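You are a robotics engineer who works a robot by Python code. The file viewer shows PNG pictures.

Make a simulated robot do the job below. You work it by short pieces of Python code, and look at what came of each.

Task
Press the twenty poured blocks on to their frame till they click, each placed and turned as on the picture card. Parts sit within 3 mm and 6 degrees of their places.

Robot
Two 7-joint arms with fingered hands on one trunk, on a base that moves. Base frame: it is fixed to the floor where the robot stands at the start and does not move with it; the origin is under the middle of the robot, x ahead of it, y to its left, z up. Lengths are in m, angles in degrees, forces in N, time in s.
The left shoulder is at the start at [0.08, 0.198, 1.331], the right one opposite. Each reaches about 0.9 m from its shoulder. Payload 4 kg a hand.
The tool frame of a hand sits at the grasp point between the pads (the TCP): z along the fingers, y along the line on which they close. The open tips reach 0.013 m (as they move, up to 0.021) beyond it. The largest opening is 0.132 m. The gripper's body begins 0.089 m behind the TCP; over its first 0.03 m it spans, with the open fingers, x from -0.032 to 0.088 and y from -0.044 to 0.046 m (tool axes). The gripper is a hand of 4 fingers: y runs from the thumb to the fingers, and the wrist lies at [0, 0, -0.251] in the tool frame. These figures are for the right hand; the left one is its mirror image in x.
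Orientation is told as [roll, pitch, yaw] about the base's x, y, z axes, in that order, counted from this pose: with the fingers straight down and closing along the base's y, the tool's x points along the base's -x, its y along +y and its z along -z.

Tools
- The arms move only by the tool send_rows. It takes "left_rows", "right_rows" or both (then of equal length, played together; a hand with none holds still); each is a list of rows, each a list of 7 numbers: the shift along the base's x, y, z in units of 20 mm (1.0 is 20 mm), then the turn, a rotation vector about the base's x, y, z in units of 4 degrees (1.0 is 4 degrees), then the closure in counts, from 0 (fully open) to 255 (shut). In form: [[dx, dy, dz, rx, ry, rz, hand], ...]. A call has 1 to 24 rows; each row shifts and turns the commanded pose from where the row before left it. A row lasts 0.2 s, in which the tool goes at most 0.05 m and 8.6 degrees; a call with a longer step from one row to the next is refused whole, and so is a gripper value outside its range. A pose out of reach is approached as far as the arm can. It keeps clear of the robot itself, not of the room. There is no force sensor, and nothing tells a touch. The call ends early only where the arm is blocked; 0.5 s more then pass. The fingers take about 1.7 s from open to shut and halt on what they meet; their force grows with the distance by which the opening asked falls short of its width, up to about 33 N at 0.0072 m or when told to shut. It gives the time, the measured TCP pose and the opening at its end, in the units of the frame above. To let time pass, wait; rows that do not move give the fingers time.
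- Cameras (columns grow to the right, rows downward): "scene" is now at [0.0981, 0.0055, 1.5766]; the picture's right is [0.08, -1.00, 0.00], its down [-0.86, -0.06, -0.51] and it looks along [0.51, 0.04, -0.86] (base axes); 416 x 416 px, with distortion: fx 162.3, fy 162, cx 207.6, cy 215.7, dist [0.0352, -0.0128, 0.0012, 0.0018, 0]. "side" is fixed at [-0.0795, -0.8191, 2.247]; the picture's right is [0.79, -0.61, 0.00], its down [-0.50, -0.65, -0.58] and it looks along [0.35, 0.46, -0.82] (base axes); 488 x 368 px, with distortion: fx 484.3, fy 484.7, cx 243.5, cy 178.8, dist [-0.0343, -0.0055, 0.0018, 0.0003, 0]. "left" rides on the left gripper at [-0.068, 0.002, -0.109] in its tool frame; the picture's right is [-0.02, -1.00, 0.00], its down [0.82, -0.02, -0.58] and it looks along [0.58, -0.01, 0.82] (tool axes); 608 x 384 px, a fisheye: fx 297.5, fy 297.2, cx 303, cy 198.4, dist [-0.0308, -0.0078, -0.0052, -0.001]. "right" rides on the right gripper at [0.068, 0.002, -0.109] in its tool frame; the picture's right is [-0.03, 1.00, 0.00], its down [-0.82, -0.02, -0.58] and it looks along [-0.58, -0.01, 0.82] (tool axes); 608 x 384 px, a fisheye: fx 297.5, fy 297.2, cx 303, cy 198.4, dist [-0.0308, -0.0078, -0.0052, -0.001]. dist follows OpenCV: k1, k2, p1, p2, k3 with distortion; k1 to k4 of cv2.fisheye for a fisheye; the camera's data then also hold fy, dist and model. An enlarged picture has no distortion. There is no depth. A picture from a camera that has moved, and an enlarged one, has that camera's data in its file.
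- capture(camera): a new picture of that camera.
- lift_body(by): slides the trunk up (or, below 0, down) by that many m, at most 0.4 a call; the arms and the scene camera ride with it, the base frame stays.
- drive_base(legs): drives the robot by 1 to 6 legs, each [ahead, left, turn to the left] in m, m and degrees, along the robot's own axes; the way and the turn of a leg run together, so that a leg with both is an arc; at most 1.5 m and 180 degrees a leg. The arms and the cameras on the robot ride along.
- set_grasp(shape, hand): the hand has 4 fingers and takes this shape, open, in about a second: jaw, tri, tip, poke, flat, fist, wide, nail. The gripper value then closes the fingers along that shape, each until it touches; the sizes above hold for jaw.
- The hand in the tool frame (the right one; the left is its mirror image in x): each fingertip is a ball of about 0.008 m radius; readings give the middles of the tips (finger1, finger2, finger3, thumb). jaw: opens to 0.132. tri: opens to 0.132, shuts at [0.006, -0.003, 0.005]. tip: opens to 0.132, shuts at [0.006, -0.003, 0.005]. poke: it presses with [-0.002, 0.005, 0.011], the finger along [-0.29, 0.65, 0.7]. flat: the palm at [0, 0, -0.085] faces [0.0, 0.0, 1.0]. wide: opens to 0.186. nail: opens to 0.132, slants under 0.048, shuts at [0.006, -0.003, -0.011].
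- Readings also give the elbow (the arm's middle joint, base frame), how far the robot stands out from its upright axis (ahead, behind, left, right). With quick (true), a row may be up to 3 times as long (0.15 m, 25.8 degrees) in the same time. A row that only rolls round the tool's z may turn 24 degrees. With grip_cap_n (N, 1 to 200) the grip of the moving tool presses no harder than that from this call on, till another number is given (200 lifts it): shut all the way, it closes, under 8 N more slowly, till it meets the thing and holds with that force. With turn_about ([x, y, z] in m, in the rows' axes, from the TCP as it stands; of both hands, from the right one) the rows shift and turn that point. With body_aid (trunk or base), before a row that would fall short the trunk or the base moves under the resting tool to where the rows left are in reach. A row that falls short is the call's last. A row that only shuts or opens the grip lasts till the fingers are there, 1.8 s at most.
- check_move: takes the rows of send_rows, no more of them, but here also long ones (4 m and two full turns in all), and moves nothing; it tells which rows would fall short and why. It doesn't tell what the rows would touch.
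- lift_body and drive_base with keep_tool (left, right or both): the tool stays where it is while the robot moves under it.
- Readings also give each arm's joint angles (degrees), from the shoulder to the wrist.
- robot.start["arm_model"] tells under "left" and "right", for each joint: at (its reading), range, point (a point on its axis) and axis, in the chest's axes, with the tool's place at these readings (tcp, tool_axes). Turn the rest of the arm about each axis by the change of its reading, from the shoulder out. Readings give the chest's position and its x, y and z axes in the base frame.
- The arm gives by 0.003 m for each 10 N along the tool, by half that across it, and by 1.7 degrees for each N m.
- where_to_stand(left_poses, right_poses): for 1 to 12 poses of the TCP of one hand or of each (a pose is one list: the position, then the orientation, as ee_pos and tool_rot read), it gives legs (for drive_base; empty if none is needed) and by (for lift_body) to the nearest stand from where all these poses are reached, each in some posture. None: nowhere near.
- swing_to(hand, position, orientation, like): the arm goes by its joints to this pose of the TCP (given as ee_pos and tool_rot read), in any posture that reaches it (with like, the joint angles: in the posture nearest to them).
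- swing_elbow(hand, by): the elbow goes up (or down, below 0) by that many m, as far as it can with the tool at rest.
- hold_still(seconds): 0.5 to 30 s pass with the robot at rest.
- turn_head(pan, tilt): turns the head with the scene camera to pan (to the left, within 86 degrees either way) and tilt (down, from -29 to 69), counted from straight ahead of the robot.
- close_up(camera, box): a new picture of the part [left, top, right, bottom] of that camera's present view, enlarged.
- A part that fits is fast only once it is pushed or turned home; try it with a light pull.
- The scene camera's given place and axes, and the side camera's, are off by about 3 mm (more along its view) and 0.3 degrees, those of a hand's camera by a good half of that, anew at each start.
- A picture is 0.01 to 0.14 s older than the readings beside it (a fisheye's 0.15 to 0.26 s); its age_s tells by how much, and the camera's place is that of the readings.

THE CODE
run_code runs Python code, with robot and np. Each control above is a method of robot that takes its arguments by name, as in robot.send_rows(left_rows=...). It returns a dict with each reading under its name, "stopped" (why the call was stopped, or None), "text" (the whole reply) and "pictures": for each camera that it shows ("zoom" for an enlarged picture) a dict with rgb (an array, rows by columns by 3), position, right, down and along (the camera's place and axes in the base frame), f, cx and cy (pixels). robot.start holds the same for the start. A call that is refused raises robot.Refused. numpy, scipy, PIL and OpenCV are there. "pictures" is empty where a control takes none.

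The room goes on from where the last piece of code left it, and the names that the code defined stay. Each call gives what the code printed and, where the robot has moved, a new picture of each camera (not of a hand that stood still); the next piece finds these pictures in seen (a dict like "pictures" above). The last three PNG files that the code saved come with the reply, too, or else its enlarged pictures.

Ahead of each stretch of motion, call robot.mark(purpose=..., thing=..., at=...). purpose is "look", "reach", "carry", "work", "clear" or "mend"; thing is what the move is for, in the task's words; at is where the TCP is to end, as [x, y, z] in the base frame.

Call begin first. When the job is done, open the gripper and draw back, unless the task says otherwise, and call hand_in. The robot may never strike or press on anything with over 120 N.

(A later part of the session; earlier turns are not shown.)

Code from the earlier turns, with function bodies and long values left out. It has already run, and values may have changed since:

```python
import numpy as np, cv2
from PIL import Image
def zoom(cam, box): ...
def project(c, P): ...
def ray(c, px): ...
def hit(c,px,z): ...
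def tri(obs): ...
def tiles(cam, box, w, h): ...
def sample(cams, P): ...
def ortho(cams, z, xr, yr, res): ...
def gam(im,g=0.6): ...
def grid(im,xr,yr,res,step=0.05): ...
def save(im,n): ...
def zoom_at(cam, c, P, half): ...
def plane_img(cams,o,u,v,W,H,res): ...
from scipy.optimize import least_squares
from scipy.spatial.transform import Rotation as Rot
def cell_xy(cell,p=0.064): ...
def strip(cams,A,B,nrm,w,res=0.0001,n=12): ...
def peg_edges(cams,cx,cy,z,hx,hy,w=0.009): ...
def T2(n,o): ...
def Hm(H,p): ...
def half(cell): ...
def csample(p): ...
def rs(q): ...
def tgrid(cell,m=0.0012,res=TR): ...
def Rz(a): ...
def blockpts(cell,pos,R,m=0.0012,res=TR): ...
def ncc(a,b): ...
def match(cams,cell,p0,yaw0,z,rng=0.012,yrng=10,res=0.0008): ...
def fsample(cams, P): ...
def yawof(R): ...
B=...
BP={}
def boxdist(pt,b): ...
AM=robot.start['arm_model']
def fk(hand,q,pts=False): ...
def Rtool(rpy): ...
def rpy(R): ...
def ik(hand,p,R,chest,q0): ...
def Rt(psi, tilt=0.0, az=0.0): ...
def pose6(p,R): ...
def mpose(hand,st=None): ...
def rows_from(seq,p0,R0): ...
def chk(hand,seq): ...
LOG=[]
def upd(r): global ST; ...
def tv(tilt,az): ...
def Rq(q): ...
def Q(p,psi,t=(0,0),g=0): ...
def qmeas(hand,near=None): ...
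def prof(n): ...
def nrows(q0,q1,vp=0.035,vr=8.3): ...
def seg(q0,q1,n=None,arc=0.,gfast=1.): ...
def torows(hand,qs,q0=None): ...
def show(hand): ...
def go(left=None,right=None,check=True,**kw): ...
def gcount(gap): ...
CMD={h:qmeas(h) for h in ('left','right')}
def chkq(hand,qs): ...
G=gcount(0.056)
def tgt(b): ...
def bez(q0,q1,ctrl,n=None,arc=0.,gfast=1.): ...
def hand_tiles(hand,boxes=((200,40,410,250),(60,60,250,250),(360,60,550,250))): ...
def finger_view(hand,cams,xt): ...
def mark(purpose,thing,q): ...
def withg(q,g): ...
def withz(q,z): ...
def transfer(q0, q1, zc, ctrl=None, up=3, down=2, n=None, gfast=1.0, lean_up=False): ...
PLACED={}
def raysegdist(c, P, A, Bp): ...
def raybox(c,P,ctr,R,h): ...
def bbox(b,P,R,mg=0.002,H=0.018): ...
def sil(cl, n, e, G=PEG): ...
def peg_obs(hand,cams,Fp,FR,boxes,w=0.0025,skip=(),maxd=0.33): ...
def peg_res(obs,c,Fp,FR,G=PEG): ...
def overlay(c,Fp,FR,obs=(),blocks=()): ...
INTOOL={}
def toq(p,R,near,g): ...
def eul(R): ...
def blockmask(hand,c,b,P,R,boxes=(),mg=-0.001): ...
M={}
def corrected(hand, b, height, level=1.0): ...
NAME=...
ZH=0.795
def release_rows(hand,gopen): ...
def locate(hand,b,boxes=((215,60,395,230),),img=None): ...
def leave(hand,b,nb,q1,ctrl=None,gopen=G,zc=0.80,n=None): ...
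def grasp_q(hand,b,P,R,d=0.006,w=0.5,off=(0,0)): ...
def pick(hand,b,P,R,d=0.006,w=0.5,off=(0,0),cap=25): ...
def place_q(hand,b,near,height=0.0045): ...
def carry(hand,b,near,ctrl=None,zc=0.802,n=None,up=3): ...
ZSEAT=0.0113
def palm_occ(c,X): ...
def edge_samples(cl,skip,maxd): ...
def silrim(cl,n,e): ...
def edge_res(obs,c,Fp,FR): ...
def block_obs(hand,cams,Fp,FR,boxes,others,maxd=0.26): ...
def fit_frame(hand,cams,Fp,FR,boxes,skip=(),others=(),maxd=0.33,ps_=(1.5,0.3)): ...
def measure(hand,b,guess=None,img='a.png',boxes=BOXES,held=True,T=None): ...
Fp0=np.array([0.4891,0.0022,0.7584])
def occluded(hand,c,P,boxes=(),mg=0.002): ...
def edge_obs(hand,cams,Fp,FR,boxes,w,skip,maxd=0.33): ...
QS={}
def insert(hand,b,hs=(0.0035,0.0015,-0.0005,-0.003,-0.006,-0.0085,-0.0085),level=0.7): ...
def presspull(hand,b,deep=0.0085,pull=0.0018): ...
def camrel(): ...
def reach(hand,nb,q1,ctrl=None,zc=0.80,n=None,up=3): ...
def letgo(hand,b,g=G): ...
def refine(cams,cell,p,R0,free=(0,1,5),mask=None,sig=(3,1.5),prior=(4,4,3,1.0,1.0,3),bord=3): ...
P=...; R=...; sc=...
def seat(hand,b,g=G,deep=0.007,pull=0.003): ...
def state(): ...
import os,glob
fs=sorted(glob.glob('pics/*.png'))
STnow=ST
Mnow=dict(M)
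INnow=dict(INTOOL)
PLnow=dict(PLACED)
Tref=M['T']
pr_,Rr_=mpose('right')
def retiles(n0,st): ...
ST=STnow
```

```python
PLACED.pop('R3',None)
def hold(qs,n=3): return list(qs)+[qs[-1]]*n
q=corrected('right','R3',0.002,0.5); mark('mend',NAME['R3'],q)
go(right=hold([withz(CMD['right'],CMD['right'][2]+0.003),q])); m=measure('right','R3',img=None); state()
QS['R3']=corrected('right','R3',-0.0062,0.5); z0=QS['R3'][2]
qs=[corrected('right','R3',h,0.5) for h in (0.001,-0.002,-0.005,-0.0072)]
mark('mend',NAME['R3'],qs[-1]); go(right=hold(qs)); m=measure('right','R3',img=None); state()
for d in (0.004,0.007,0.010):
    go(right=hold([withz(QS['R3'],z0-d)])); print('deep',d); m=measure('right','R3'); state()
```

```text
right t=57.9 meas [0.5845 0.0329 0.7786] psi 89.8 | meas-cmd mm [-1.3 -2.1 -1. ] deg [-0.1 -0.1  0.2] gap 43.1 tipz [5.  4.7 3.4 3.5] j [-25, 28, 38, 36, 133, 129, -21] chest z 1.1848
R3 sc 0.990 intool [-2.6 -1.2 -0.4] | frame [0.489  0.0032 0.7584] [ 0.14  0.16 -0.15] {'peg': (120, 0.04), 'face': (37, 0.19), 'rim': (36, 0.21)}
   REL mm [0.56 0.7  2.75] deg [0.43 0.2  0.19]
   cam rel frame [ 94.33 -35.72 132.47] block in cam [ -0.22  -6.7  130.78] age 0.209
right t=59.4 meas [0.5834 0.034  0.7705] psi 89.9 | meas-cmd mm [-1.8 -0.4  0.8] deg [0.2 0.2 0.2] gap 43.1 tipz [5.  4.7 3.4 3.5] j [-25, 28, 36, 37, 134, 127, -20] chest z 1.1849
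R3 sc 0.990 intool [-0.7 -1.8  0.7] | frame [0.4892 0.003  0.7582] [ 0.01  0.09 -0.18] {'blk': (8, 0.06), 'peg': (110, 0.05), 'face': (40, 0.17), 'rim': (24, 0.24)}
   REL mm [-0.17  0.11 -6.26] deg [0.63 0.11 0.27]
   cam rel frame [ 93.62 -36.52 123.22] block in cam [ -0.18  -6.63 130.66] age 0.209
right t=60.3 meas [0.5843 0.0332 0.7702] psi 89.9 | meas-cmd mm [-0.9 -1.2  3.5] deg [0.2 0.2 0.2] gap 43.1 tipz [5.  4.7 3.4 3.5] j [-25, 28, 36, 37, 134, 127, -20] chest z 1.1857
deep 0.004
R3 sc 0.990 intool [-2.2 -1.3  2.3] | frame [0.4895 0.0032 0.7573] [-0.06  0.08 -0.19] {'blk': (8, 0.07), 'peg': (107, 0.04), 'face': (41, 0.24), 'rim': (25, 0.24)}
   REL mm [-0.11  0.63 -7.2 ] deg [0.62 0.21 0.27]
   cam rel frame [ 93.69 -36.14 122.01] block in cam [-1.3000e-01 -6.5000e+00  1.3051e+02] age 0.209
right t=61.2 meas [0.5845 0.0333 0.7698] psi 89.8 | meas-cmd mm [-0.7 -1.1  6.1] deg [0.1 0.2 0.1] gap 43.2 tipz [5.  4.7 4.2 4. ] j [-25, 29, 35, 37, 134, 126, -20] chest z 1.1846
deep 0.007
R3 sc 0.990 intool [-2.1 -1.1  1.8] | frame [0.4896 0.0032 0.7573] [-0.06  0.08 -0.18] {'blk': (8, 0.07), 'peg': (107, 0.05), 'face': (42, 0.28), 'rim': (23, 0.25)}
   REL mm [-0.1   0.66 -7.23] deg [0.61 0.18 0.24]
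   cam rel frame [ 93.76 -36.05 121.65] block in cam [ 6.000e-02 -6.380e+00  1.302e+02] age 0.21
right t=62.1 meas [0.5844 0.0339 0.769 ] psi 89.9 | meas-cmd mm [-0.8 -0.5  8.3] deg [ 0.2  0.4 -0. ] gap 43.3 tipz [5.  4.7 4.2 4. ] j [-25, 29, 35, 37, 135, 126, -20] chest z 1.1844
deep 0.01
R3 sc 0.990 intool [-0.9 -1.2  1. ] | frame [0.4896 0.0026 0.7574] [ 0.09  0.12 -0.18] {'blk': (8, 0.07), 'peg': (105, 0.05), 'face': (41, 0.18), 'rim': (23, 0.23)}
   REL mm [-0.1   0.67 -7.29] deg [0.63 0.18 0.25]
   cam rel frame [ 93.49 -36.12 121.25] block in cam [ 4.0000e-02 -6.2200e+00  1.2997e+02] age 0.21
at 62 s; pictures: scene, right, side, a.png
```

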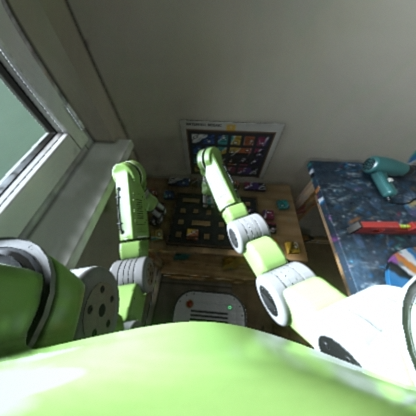

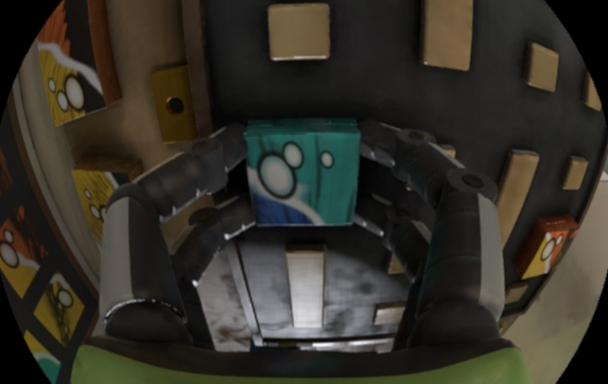

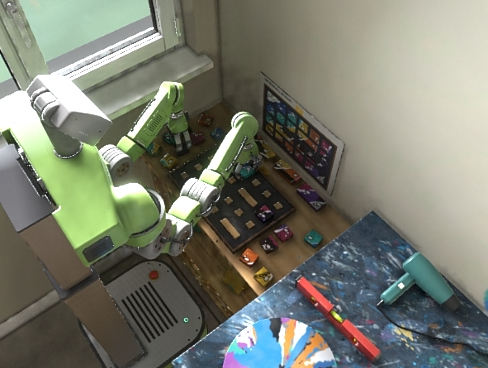

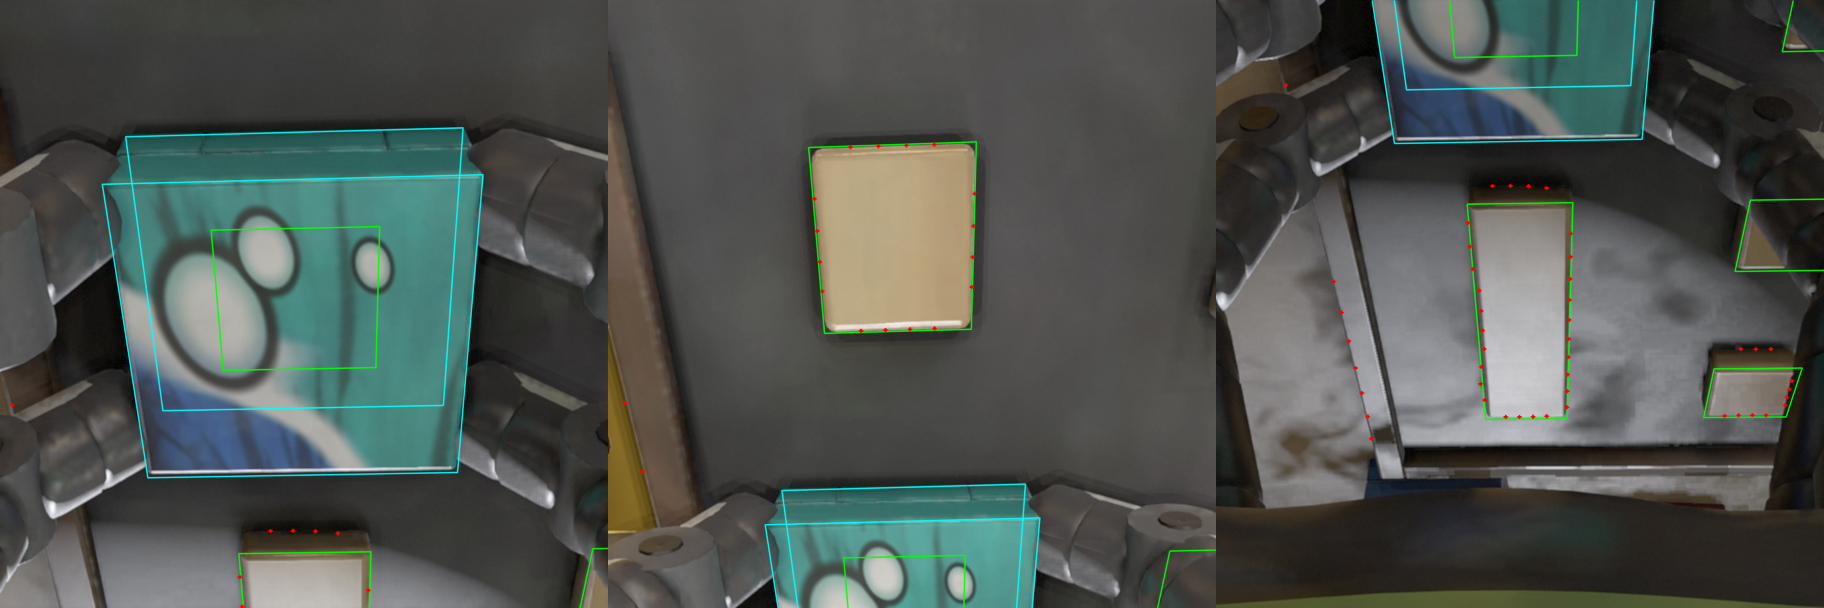

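```python
zp=M['rel'][2]
q=withz(QS['R3'],z0-0.0003); mark('work',NAME['R3'],q)
go(right=hold([withz(q,z0-0.004),q])); m=measure('right','R3',img=None); state()
if M['rel'][2]<zp+0.0005:
    c0=camrel(); gs=(M['P'],M['R']); q0=withg(CMD['right'],G); mark('clear',NAME['R3'],q0); go(right=[q0])
    measure('right','R3',guess=gs,held=False); state(); PLACED['R3']=M['rel'].copy()
```

```text
right t=63.2 meas [0.584  0.0337 0.7687] psi 89.9 | meas-cmd mm [-1.2 -0.7 -1.7] deg [0.2 0.2 0.4] gap 43.3 tipz [5.  4.7 3.7 4.3] j [-25, 28, 36, 37, 134, 127, -20] chest z 1.1843
R3 sc 0.990 intool [-1.7 -1.8 -0.6] | frame [0.4897 0.0031 0.7587] [-0.01  0.12 -0.09] {'blk': (8, 0.07), 'peg': (107, 0.05), 'face': (41, 0.23), 'rim': (25, 0.25)}
   REL mm [-0.13  0.59 -7.17] deg [0.56 0.3  0.28]
   cam rel frame [ 93.86 -36.01 122.31] block in cam [ -0.2   -6.6  130.65] age 0.21
right t=64.5 meas [0.5845 0.0335 0.7702] psi 89.8 | meas-cmd mm [-0.7 -0.9 -0.2] deg [0.1 0.2 0.2] gap 55.8 tipz [4.7 5.3 4.4 4.9] j [-25, 28, 36, 37, 134, 127, -20] chest z 1.1852
R3 sc 0.990 intool [-1.  -1.8  0.7] | frame [0.4902 0.0023 0.7589] [ 0.03  0.11 -0.07] {'blk': (8, 0.07), 'peg': (113, 0.05), 'face': (43, 0.24), 'rim': (24, 0.24)}
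   REL mm [-0.11  0.57 -7.22] deg [0.55 0.37 0.26]
   cam rel frame [ 92.99 -36.57 123.11] block in cam [ -1.01  -6.51 131.67] age 0.21
at 65 s; pictures: scene, right, side, a.png
```

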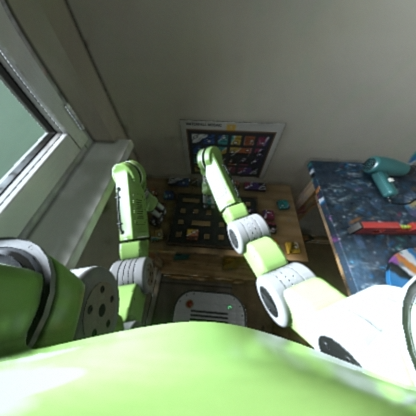

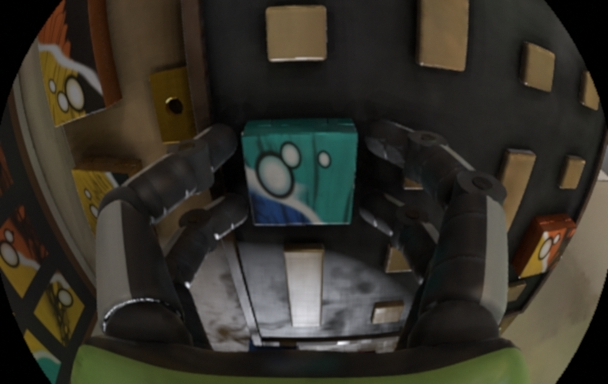

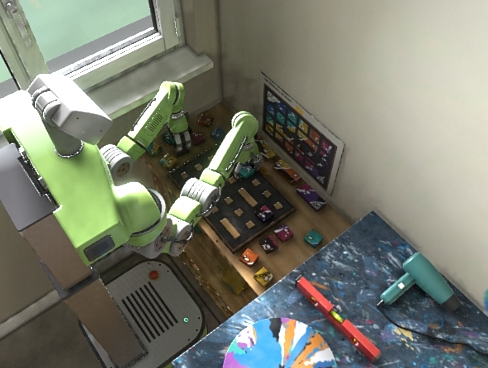

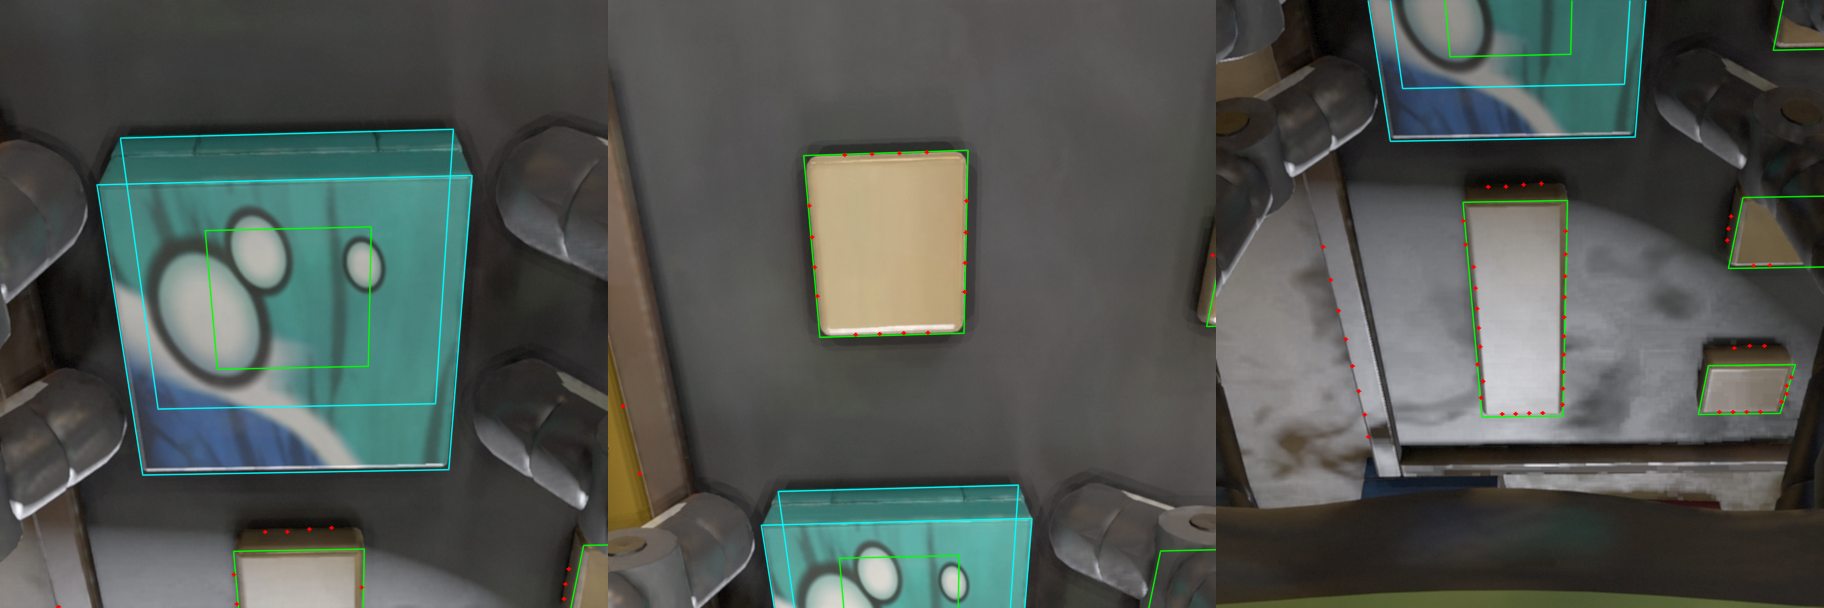

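```python
CAMT={'right':np.array([0.068,0.002,-0.110]),'left':np.array([-0.068,0.002,-0.110])}
def camcmd(hand,q): return q[:3]+Rq(q)@CAMT[hand]
def reach(hand,nb,q1,ctrl=None,zc=0.80,n=None,up=3):
    mark('reach',NAME[nb],q1); return go(**{hand:hold(transfer(CMD[hand].copy(),q1,zc,ctrl=ctrl,down=1,n=n,up=up),2)})
def carry(hand,b,near,ctrl=None,zc=0.802,n=None,up=3):
    q1=place_q(hand,b,near); mark('carry',NAME[b],q1)
    go(**{hand:hold(transfer(CMD[hand].copy(),q1,zc,ctrl=ctrl,n=n,up=up),2)})
    return measure(hand,b)
REC={}
def press(hand,b,deep=-0.0125,level=0.6):
    assert M['sc']>0.9 and np.abs(M['rel'][:2]).max()<0.007 and np.abs(M['ang']).max()<3,'check the picture'
    hs=[h for h in (0.0035,0.0015) if h<M['rel'][2]-0.0007]+[0.0]+[-0.0025,-0.0055,-0.009,deep]
    if np.linalg.norm(M['rel'][:2])>0.0012 and hs[0]<0.003: hs=[max(0.002,M['rel'][2]-0.001)]+hs
    REC[b]=dict(off=camrel()[2]-camcmd(hand,CMD[hand])[2]); QS[b]=corrected(hand,b,-0.0067,level)
    qs=[corrected(hand,b,h,level) for h in hs]; mark('work',NAME[b],qs[-1])
    go(**{hand:hold(qs,2)}); measure(hand,b); REC[b].update(pressed=M['rel'].copy(),camP=camrel()[2])
    assert M['rel'][2]<-0.0058,'not home'
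def pull(hand,b,by=0.0016):
    q=QS[b].copy(); q[2]+=REC[b]['camP']+by-(camcmd(hand,q)[2]+REC[b]['off']); mark('work',NAME[b],q)
    go(**{hand:hold([withz(q,(q[2]+CMD[hand][2])/2),q],3)}); measure(hand,b); REC[b].update(pulled=M['rel'].copy(),camU=camrel()[2])
    assert M['rel'][2]<REC[b]['pressed'][2]+0.00045,'came up'
def letgo(hand,b,g=G):
    gs=(M['P'],M['R']); q0=withg(CMD[hand],g); mark('clear',NAME[b],q0); go(**{hand:[q0]})
    measure(hand,b,guess=gs,held=False); REC[b].update(free=M['rel'].copy(),spring=camrel()[2]-REC[b]['camU'],T=M['T'],ST=ST)
    R_=REC[b]; print('== %s pressed %.2f pulled %.2f free %.2f spring %.2f'%(b,R_['pressed'][2]*1e3,R_['pulled'][2]*1e3,R_['free'][2]*1e3,R_['spring']*1e3))
    assert M['rel'][2]<R_['pressed'][2]+0.00045,'came up after letting go'
    PLACED[b]=M['rel'].copy()
def seat(hand,b,g=G,deep=-0.0125): press(hand,b,deep); pull(hand,b); letgo(hand,b,g)
def fetch(hand,b,psi,near,t=(0,0),ctrl=None,ctrl2=None,d=0.006,g=G):
    reach(hand,b,Q([*BP[b][0],ZH],psi,t,g=g),ctrl=ctrl)
    P,R,sc=locate(hand,b); assert sc>0.85
    pick(hand,b,P,R,d=d); return carry(hand,b,near,ctrl=ctrl2)
m=fetch('right','R2',-1.6,180)
```

```text
right t=68.9 meas [ 0.5282 -0.2561  0.7964] psi -1.4 | meas-cmd mm [-1.6 -2.1  1.4] deg [ 0.2 -0.2 -0.1] gap 55.8 tipz [4.7 5.3 5.1 4.9] j [7, 0, 54, 60, 116, 153, 20] chest z 1.1880
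R2 at [ 0.5305 -0.254   0.758 ] d [ 0.8 -0. ] yaw 178.1 (178.4) sc 0.985
right t=71.5 meas [ 0.528  -0.2552  0.7579] psi -1.4 | meas-cmd mm [-2.1 -1.2  0.6] deg [ 0.3 -0.1 -0.1] gap 44.6 tipz [4.5 4.1 4.7 4. ] j [7, 2, 45, 64, 122, 145, 27] chest z 1.1880
right t=77.9 meas [ 0.5824 -0.1584  0.7791] psi 179.9 | meas-cmd mm [-2.7 -0.6 -0.8] deg [-0.1 -0.2 -0.1] gap 44.8 tipz [4.5 4.1 4.7 4. ] j [-4, 8, 66, 26, 136, 125, -129] chest z 1.1880
R2 sc 0.974 intool [ 0.6 -1.5 -0.8] | frame [0.4878 0.0032 0.7581] [ 0.01  0.03 -0.12] {'blk': (8, 0.08), 'peg': (47, 0.03), 'face': (20, 0.26), 'rim': (37, 0.12)}
   REL mm [-0.51  0.17  3.96] deg [ 0.08  0.09 -0.13]
at 78 s; pictures: scene, right, side, a.png
```

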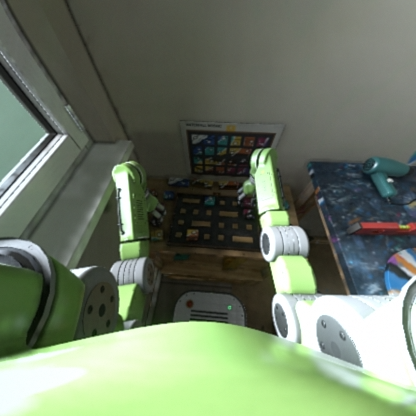

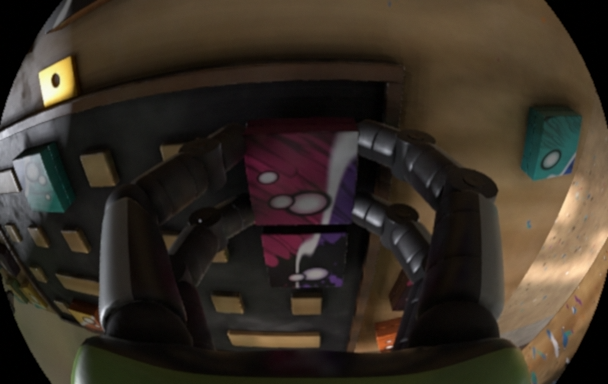

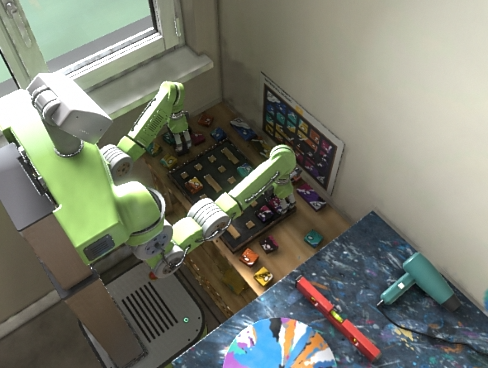

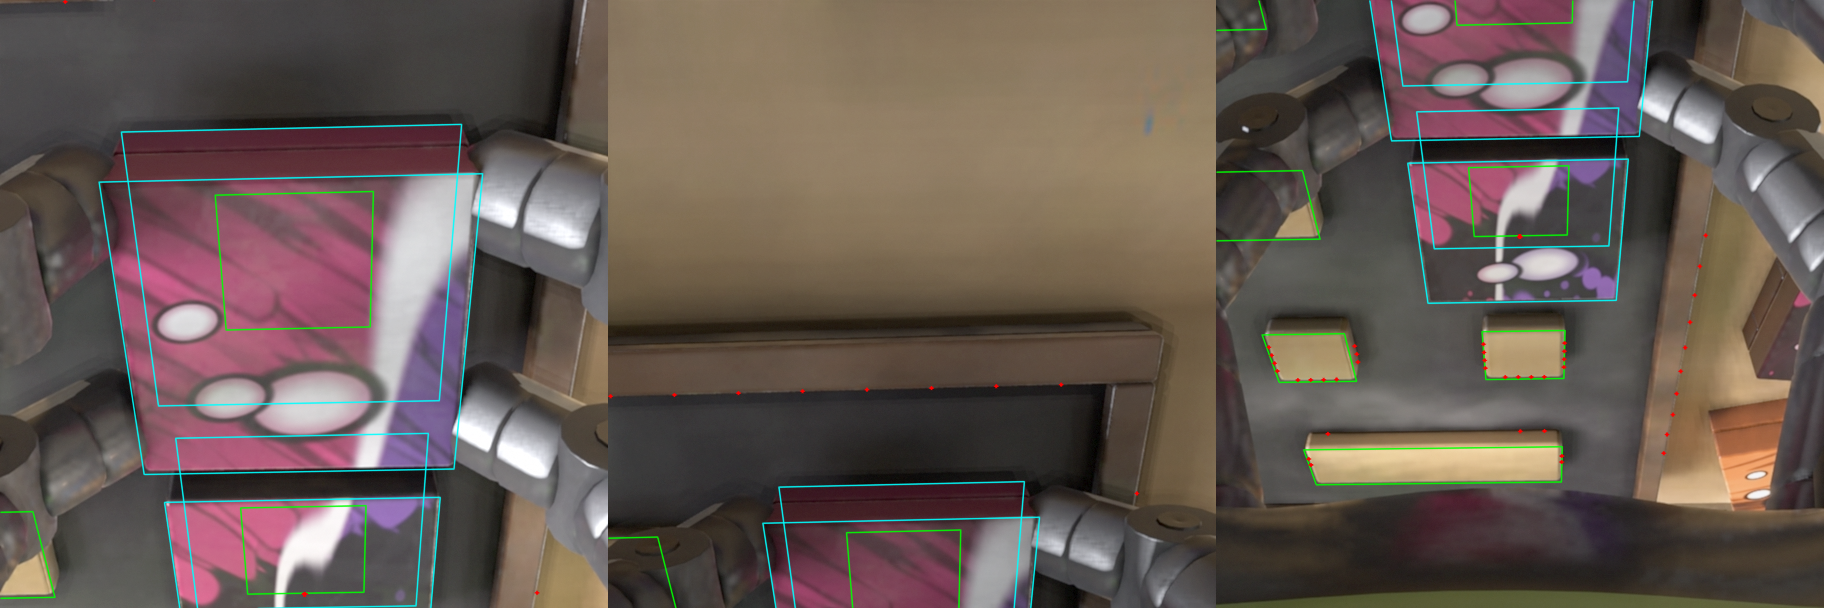

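```python
seat('right','R2')
for nb,psi,ctrl in (('R6',105.7,None),('R1',-80.3,None),('R4',82.3,None)):
    q1=Q([*BP[nb][0],ZH],psi,g=G); path=transfer(CMD['right'].copy(),q1,0.80,ctrl=ctrl,down=1)
    print(nb,len(path),chkq('right',(path[::2] if len(path)>22 else path)+[q1,withz(q1,0.757)]))
```

```text
right t=79.6 meas [ 0.5843 -0.1587  0.7686] psi 179.8 | meas-cmd mm [-1.3 -0.8  5.2] deg [-0.4  0.1 -0.1] gap 44.6 tipz [4.5 4.1 4.4 4. ] j [-4, 9, 64, 27, 138, 123, -128] chest z 1.1879
R2 sc 0.975 intool [-0.3 -0.9 -0.8] | frame [0.4886 0.0026 0.758 ] [-0.1   0.06 -0.19] {'blk': (16, 0.04), 'peg': (40, 0.03), 'face': (16, 0.17), 'rim': (34, 0.12)}
   REL mm [-0.21  0.04 -6.73] deg [ 0.56  0.19 -0.14]
right t=80.7 meas [ 0.5842 -0.1574  0.7688] psi 179.8 | meas-cmd mm [-1.4  0.6 -1.7] deg [-0.4  0.  -0. ] gap 44.6 tipz [5.1 4.1 4.4 4. ] j [-4, 8, 64, 26, 137, 123, -128] chest z 1.1889
R2 sc 0.974 intool [ 0.1  0.5 -0.7] | frame [0.4888 0.0024 0.7581] [-0.08  0.06 -0.12] {'blk': (8, 0.08), 'peg': (39, 0.04), 'face': (15, 0.29), 'rim': (33, 0.1)}
   REL mm [-0.22  0.04 -6.71] deg [ 0.5   0.16 -0.14]
right t=82.1 meas [ 0.5838 -0.1582  0.7704] psi 179.9 | meas-cmd mm [-1.8 -0.2 -0.1] deg [-0.3 -0.1 -0. ] gap 55.5 tipz [5.4 4.7 5.4 5.7] j [-4, 8, 65, 26, 137, 123, -128] chest z 1.1890
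R2 sc 0.978 intool [-0.5 -0.6  1.3] | frame [0.4877 0.0027 0.7577] [-0.11  0.19 -0.12] {'blk': (16, 0.02), 'peg': (38, 0.03), 'face': (24, 0.4), 'rim': (33, 0.17)}
   REL mm [-0.17 -0.   -6.59] deg [ 0.56  0.06 -0.19]
== R2 pressed -6.73 pulled -6.71 free -6.59 spring 1.59
R6 14 right hand would fall short: row 13 (row 13: the arm would meet the robot's body; short by 0.007 m and 2.0 degrees; another posture of the arm reaches the last pose)
R1 37 every row is in reach
R4 17 every row is in reach
at 82 s; pictures: scene, right, side, a.png
```

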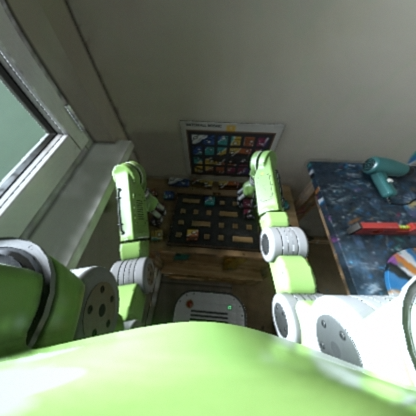

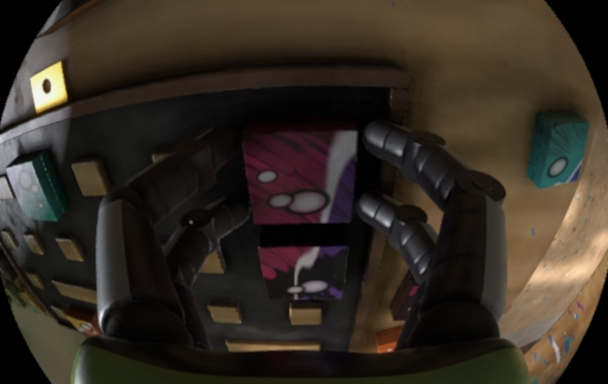

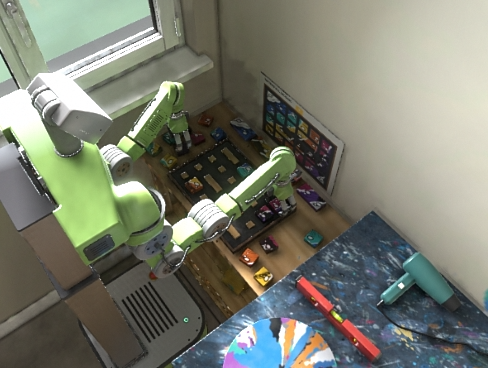

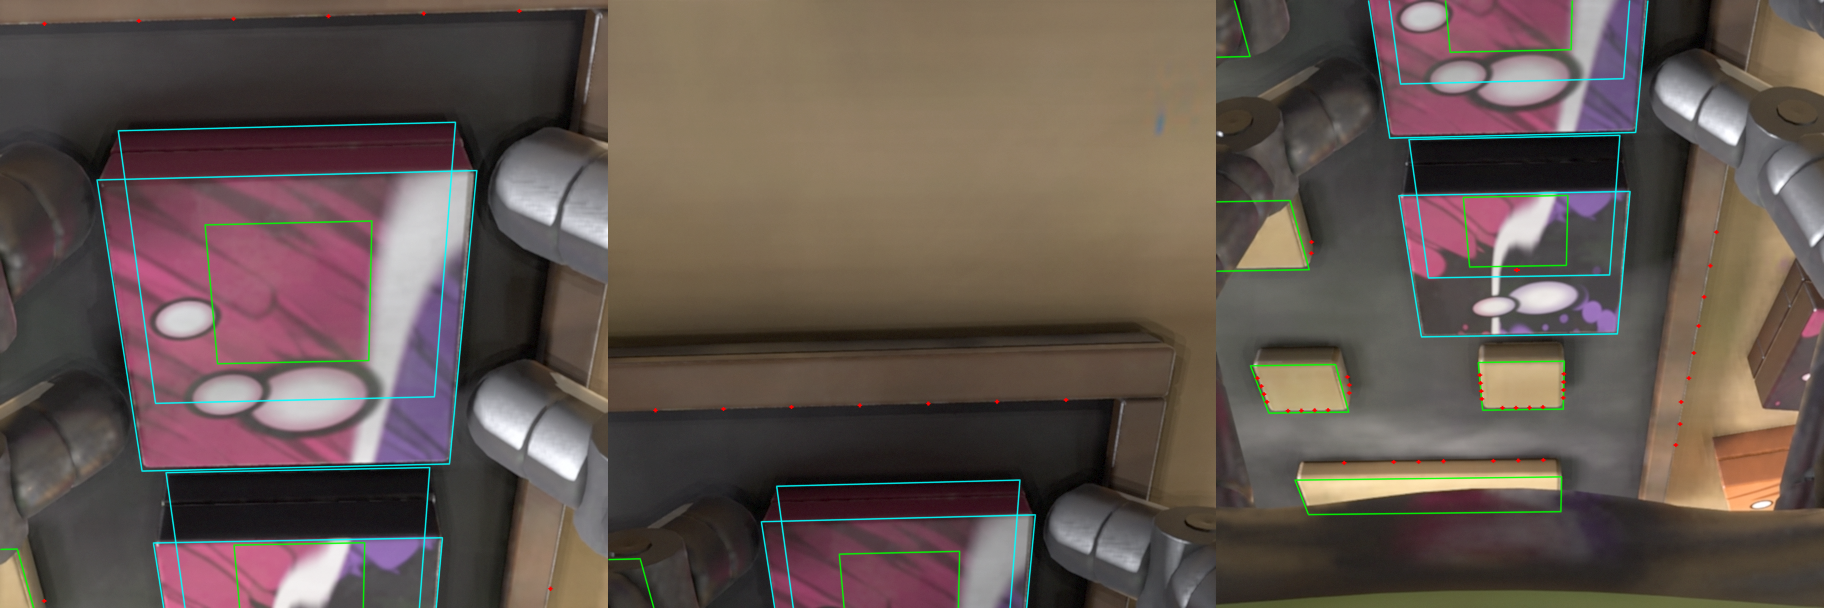

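```python
q0=CMD['right'].copy(); best=None
for zh in (0.79,0.785,0.78):
    for ctrl in (None,(0.46,-0.30),(0.44,-0.17)):
        q1=Q([*BP['R6'][0],zh],105.7,g=G)
        path=transfer(q0,q1,0.80,ctrl=ctrl,down=1,n=13)
        for k,q in enumerate(path[-7:]): q[2]=0.80+(zh-0.80)*min(1,(k+1)/6)
        t=chkq('right',path+[withz(q1,0.757)]); print(zh,ctrl,t)
        if best is None and 'short' not in t: best=path
```

```text
0.79 None every row is in reach
0.79 (0.46, -0.3) every row is in reach
0.79 (0.44, -0.17) every row is in reach
0.785 None every row is in reach
0.785 (0.46, -0.3) every row is in reach
0.785 (0.44, -0.17) every row is in reach
0.78 None every row is in reach
0.78 (0.46, -0.3) every row is in reach
0.78 (0.44, -0.17) every row is in reach
at 82 s; pictures: scene, side
```

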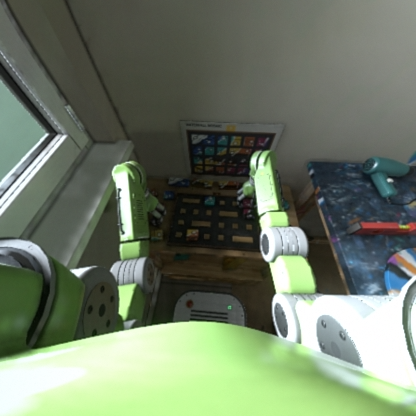

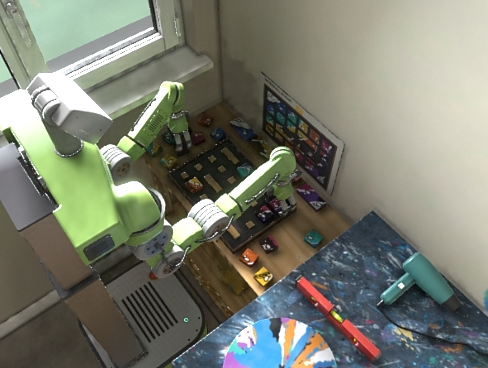

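```python
q1=Q([*BP['R6'][0],0.785],105.7,g=G); path=transfer(q0,q1,0.80,down=1,n=13)
for k,q in enumerate(path[-7:]): q[2]=0.80+(0.785-0.80)*min(1,(k+1)/6)
mark('reach',NAME['R6'],q1); go(right=hold(path,2))
P,R,sc=locate('right','R6'); assert sc>0.85
pick('right','R6',P,R)
m=carry('right','R6',90,zc=0.792,ctrl=(0.42,-0.12))
```

```text
STOPPED: stopped in row 14 (right hand): the arm was blocked (arm near the robot's body); the commanded pose is now the measured one
t: 85.7
left_ee_pos: [0.4577, 0.2835, 0.7993]
left_tool_rot: [0.1, -0.2, 168.8]
left_finger_gap: 0.0559
left_shape: jaw
left_fingertips: [[-0.0175, 0.0356, 0.0052], [0.018, 0.0361, 0.0056], [0.018, -0.0366, 0.0049], [-0.0178, -0.036, 0.0053]]
left_joint angles: [12.8, -22.5, 77.1, 60.4, 114.7, 154.1, 0.8]
left_elbow: [0.1696, 0.2195, 0.9556]
right_ee_pos: [0.4117, -0.2373, 0.7928]
right_tool_rot: [-0.2, 0.0, 118.1]
right_finger_gap: 0.0555
right_shape: jaw
right_fingertips: [[0.0176, 0.0357, 0.0054], [-0.0179, 0.0363, 0.0059], [-0.0187, -0.0347, 0.0054], [0.0184, -0.0361, 0.0045]]
right_joint angles: [7.1, -39.9, 84.7, 68.8, 118.8, 149.3, -96.5]
right_elbow: [0.1155, -0.2009, 0.9563]
right joints allow a turn about the tool's z of: [280.0, -10.0]
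trunk travel left (down, up): [-0.588, 0.252]
robot x, y, heading: [0.0013, 0.001, 0.1]
stands out: [0.511, 0.275, 0.357, 0.327]
chest position: [0.0019, 0.001, 1.1786]
chest axes: [[1.0, 0.0, -0.0019], [0.0, 1.0, -0.0006], [0.0019, 0.0006, 1.0]]
head pan, tilt: [4.3, 59.0]
stopped in row 14 (right hand): the arm was blocked (arm near the robot's body); the commanded pose is now the measured one
Traceback (most recent call last):
  File "code54", line 4, in <module>
    mark('reach',NAME['R6'],q1); go(right=hold(path,2))
                                 ~~^^^^^^^^^^^^^^^^^^^^
  File "code16", line 47, in go
    print(r['text']); raise RuntimeError('stopped')
                      ^^^^^^^^^^^^^^^^^^^^^^^^^^^^^
RuntimeError: stopped
at 86 s; pictures: scene, right, side
```

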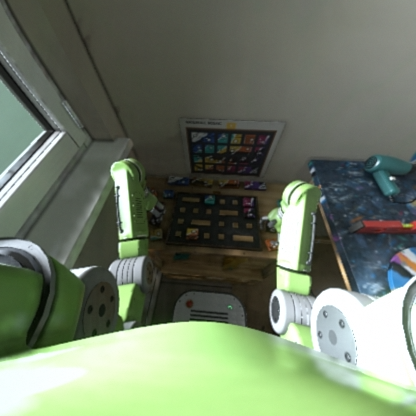

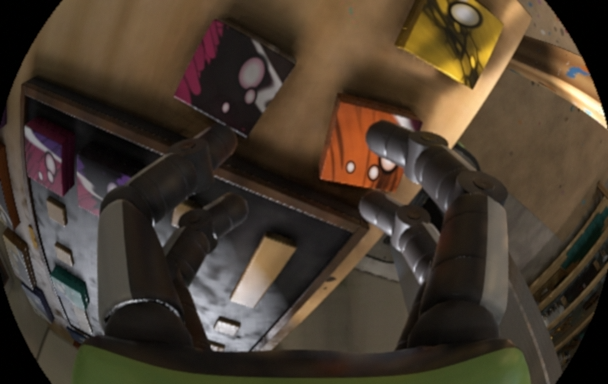

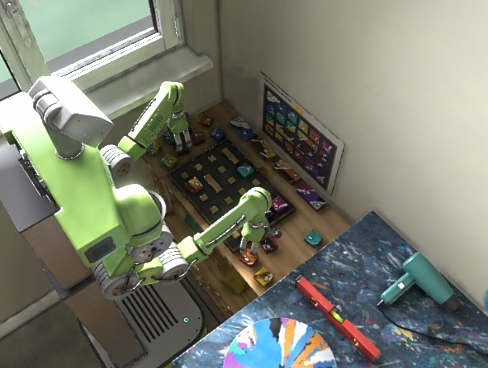

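```python
robot.mark(purpose='reach',thing=NAME['R6'],at=[0.376,-0.253,0.785])
r=upd(robot.lift_body(by=0.055,keep_tool='both'))
for h in ('left','right'):
    old=CMD[h].copy(); CMD[h]=qmeas(h,old[3]); CMD[h][6]=old[6]; show(h)
print(ST['trunk travel left (down, up)'])
q1=Q([*BP['R6'][0],0.785],105.7,g=G); path=seg(CMD['right'],q1,n=5)
print(chkq('right',path+[withz(q1,0.757)]))
```

```text
left t=87.7 meas [0.4574 0.2829 0.7978] psi 168.8 | meas-cmd mm [0. 0. 0.] deg [0. 0. 0.] gap 55.9 tipz [5.2 5.6 4.9 5.3] j [13, -23, 76, 60, 118, 150, 4] chest z 1.1873
right t=87.7 meas [ 0.409  -0.2374  0.7916] psi 118.1 | meas-cmd mm [0. 0. 0.] deg [0. 0. 0.] gap 55.5 tipz [5.4 5.9 5.4 4.5] j [7, -40, 84, 68, 122, 145, -93] chest z 1.1873
[-0.597, 0.243]
every row is in reach
at 88 s; pictures: scene, side
```

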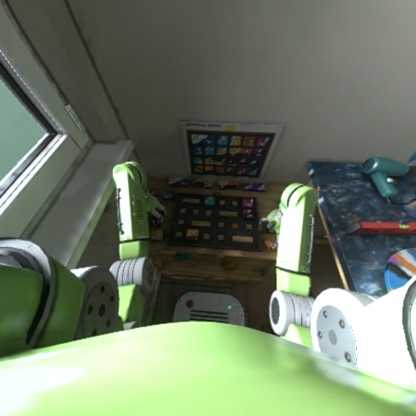

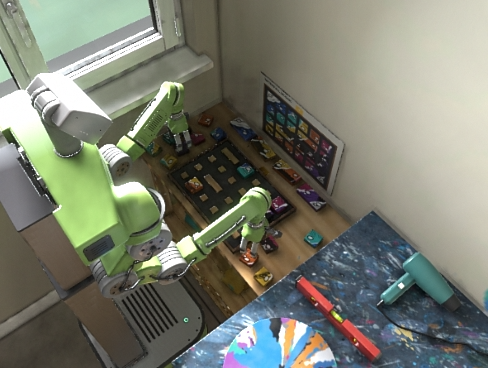

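```python
print(r['text'])
```

```text
t: 87.7
left_ee_pos: [0.4574, 0.2829, 0.7978]
left_tool_rot: [0.1, -0.1, 168.8]
left_finger_gap: 0.0559
left_shape: jaw
left_fingertips: [[-0.0175, 0.0356, 0.0052], [0.018, 0.0361, 0.0056], [0.018, -0.0366, 0.0049], [-0.0178, -0.036, 0.0053]]
left_joint angles: [12.8, -22.8, 76.0, 60.3, 118.0, 150.3, 4.1]
left_elbow: [0.1674, 0.2206, 0.9594]
right_ee_pos: [0.409, -0.2374, 0.7916]
right_tool_rot: [-0.3, 0.1, 118.1]
right_finger_gap: 0.0555
right_shape: jaw
right_fingertips: [[0.0176, 0.0357, 0.0054], [-0.0179, 0.0363, 0.0059], [-0.0187, -0.0347, 0.0054], [0.0184, -0.0361, 0.0045]]
right_joint angles: [7.2, -40.5, 84.5, 67.7, 122.3, 145.0, -93.1]
right_elbow: [0.1154, -0.2026, 0.961]
right hand out of reach, approached as far as the arm can: row 1
trunk travel left (down, up): [-0.597, 0.243]
robot x, y, heading: [0.0013, 0.001, 0.1]
stands out: [0.512, 0.275, 0.357, 0.327]
chest position: [0.0006, 0.0006, 1.1873]
chest axes: [[1.0, 0.0001, -0.0012], [-0.0001, 1.0, -0.0005], [0.0012, 0.0005, 1.0]]
head pan, tilt: [4.3, 59.0]
at 88 s; pictures: none, as the robot has not moved
```

```python
def ik_j2(hand,p,R,cz,j6max=162):
    rg=np.array(AM[hand]['range']); rg[5,1]=j6max; ch=np.array([0.0007,0.001,cz]); q0=np.array([5,-20,60,80,110,150,0.])
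    def rs(q):
        P,Rq_=fk(hand,q); return np.r_[(P+ch-p)*1000,Rot.from_matrix(Rq_@R.T).as_rotvec()*200,(q[1]-20)*0.01]
    s=least_squares(rs,q0,bounds=(rg[:,0],rg[:,1]),max_nfev=100); return s.x,fk(hand,s.x,True)[2][3]+ch
for cz in (1.187,1.215,1.24):
    for nm,hand,p,R in (('R6h','right',[*BP['R6'][0],0.785],Rt(0)),('R6g','right',[*BP['R6'][0],0.757],Rt(0)),('R7h','right',[*BP['R7'][0],0.79],Rt(0)),('L7h','left',[*BP['L7'][0],0.79],Rt(200,10,281)),('L8h','left',[*BP['L8'][0],0.79],Rt(197))):
        q,e=ik_j2(hand,np.array(p),R,cz); print(cz,nm,q.round(0),e.round(3))
```

```text
1.187 R6h [ 11. -37.  68.  87. 108. 162.   7.] [ 0.094 -0.199  0.927]
1.187 R6g [ 11. -30.  52.  95. 108. 162.   7.] [ 0.094 -0.199  0.899]
1.187 R7h [ 26. -33.  69.  82. 108. 162.  -8.] [ 0.112 -0.212  0.932]
1.187 L7h [ 20. -31.  62.  88.  96. 162.  13.] [0.11  0.209 0.918]
1.187 L8h [ 12. -37.  70.  84. 108. 162.  23.] [0.102 0.203 0.932]
1.215 R6h [ 11. -30.  52.  95. 108. 162.   7.] [ 0.094 -0.199  0.927]
1.215 R6g [ 11. -19.  31. 106. 108. 162.   7.] [ 0.094 -0.199  0.899]
1.215 R7h [ 26. -26.  54.  90. 108. 162.  -8.] [ 0.112 -0.212  0.932]
1.215 L7h [ 20. -23.  45.  97.  96. 162.  13.] [0.11  0.209 0.918]
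1.215 L8h [ 12. -29.  54.  92. 108. 162.  23.] [0.102 0.203 0.932]
1.24 R6h [ 11. -20.  33. 105. 108. 162.   7.] [ 0.094 -0.199  0.927]
1.24 R6g [ 11.   4. -15. 128. 109. 161.   8.] [ 0.093 -0.199  0.901]
1.24 R7h [ 26. -18.  36.  99. 108. 162.  -8.] [ 0.112 -0.212  0.932]
1.24 L7h [ 20. -12.  24. 108.  96. 162.  13.] [0.11  0.209 0.918]
1.24 L8h [ 12. -21.  37. 101. 108. 162.  23.] [0.102 0.203 0.932]
at 88 s; pictures: none, as the robot has not moved
```

```python
robot.mark(purpose='reach',thing=NAME['R6'],at=[0.376,-0.253,0.782])
r=upd(robot.swing_elbow(hand='right',by=-0.03)); print([l for l in r['text'].split('\n') if 'right_' in l and ('joint' in l or 'elbow' in l or 'ee' in l) or 'reach' in l])
old=CMD['right'].copy(); CMD['right']=qmeas('right',old[3]); CMD['right'][6]=old[6]
q1=Q([*BP['R6'][0],0.782],105.7,g=G); go(right=hold(seg(CMD['right'],q1,n=6),2))
P,R,sc=locate('right','R6',img='a.png')
```

```text
['right_ee_pos: [0.4091, -0.2373, 0.7919]', 'right_joint angles: [7.2, -39.1, 82.6, 69.8, 119.6, 148.5, -95.9]', 'right_elbow: [0.1139, -0.2033, 0.9569]']
STOPPED: stopped in row 3 (right hand): the arm was blocked (arm near the robot's body); the commanded pose is now the measured one
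t: 89.8
left_ee_pos: [0.4577, 0.2829, 0.7976]
left_tool_rot: [0.1, -0.2, 168.8]
left_finger_gap: 0.0559
left_shape: jaw
left_fingertips: [[-0.0175, 0.0356, 0.0052], [0.018, 0.0361, 0.0056], [0.018, -0.0366, 0.0049], [-0.0178, -0.036, 0.0053]]
left_joint angles: [12.8, -23.7, 79.1, 58.2, 117.9, 150.4, 4.0]
left_elbow: [0.1675, 0.2171, 0.9619]
right_ee_pos: [0.4063, -0.2418, 0.7894]
right_tool_rot: [-0.1, 0.1, 116.2]
right_finger_gap: 0.0555
right_shape: jaw
right_fingertips: [[0.0176, 0.0357, 0.0054], [-0.0179, 0.0363, 0.0059], [-0.0187, -0.0347, 0.0054], [0.0184, -0.0361, 0.0045]]
right_joint angles: [7.8, -39.5, 81.6, 71.8, 117.8, 150.5, -96.2]
right_elbow: [0.1153, -0.202, 0.9483]
right joints allow a turn about the tool's z of: [280.0, 0.0]
trunk travel left (down, up): [-0.59, 0.25]
robot x, y, heading: [0.0013, 0.001, 0.1]
stands out: [0.512, 0.275, 0.357, 0.331]
chest position: [0.0013, 0.001, 1.1797]
chest axes: [[1.0, 0.0001, -0.0015], [-0.0001, 1.0, -0.0005], [0.0015, 0.0005, 1.0]]
head pan, tilt: [4.3, 59.0]
stopped in row 3 (right hand): the arm was blocked (arm near the robot's body); the commanded pose is now the measured one
Traceback (most recent call last):
  File "code58", line 5, in <module>
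    q1=Q([*BP['R6'][0],0.782],105.7,g=G); go(right=hold(seg(CMD['right'],q1,n=6),2))
                                          ~~^^^^^^^^^^^^^^^^^^^^^^^^^^^^^^^^^^^^^^^^
  File "code16", line 47, in go
    print(r['text']); raise RuntimeError('stopped')
                      ^^^^^^^^^^^^^^^^^^^^^^^^^^^^^
RuntimeError: stopped
at 90 s; pictures: scene, right, side
```

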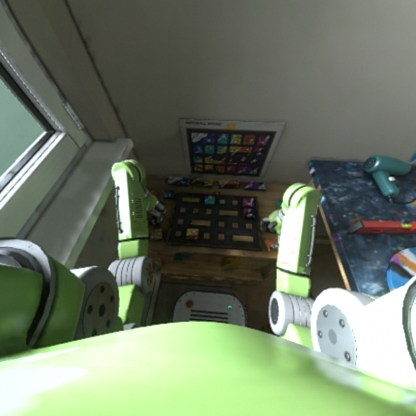

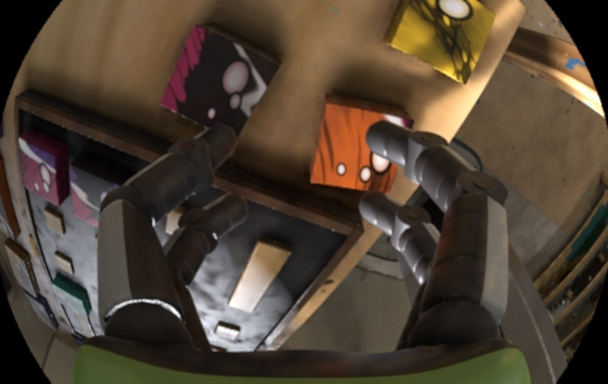

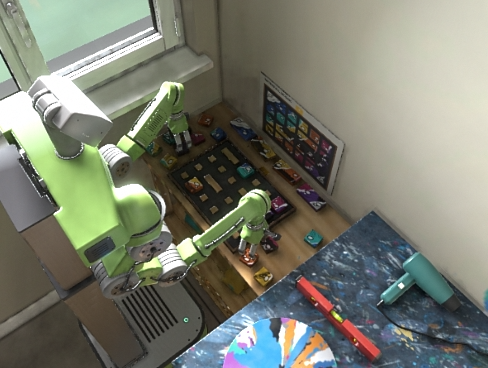

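```python
old=CMD['right'].copy(); CMD['right']=qmeas('right',old[3]); CMD['right'][6]=old[6]
z=zoom('side',[60,160,260,320]); im=z['rgb'].copy()
ch=np.array(ST['chest position']); _,_,PP=fk('right',ST['right_joint angles'],True)
for i in (1,2,3,5): 
    cv2.circle(im,tuple(project(z,PP[i]+ch).astype(int)),3,(255,0,0),-1); print(i,(PP[i]+ch).round(3))
save(cv2.resize(im,None,fx=2.5,fy=2.5,interpolation=cv2.INTER_CUBIC),'a.png')
print(r['text'])
```

```text
1 [ 0.081 -0.197  1.18 ]
2 [-0.025 -0.182  1.05 ]
3 [ 0.113 -0.201  0.95 ]
5 [ 0.404 -0.241  1.04 ]
t: 88.4
left_ee_pos: [0.4574, 0.283, 0.7979]
left_tool_rot: [0.1, -0.1, 168.8]
left_finger_gap: 0.0559
left_shape: jaw
left_fingertips: [[-0.0175, 0.0356, 0.0052], [0.018, 0.0361, 0.0056], [0.018, -0.0366, 0.0049], [-0.0178, -0.036, 0.0053]]
left_joint angles: [12.8, -23.6, 78.3, 58.6, 118.3, 149.8, 4.5]
left_elbow: [0.1686, 0.2147, 0.9636]
right_ee_pos: [0.4091, -0.2373, 0.7919]
right_tool_rot: [-0.3, 0.1, 118.1]
right_finger_gap: 0.0555
right_shape: jaw
right_fingertips: [[0.0176, 0.0357, 0.0054], [-0.0179, 0.0363, 0.0059], [-0.0187, -0.0347, 0.0054], [0.0184, -0.0361, 0.0045]]
right_joint angles: [7.2, -39.1, 82.6, 69.8, 119.6, 148.5, -95.9]
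right_elbow: [0.1139, -0.2033, 0.9569]
trunk travel left (down, up): [-0.597, 0.243]
robot x, y, heading: [0.0013, 0.001, 0.1]
stands out: [0.512, 0.275, 0.357, 0.327]
chest position: [0.0014, 0.0005, 1.1826]
chest axes: [[1.0, 0.0001, -0.0012], [-0.0001, 1.0, -0.0005], [0.0012, 0.0005, 1.0]]
head pan, tilt: [4.3, 59.0]
at 90 s; pictures: a.png
```

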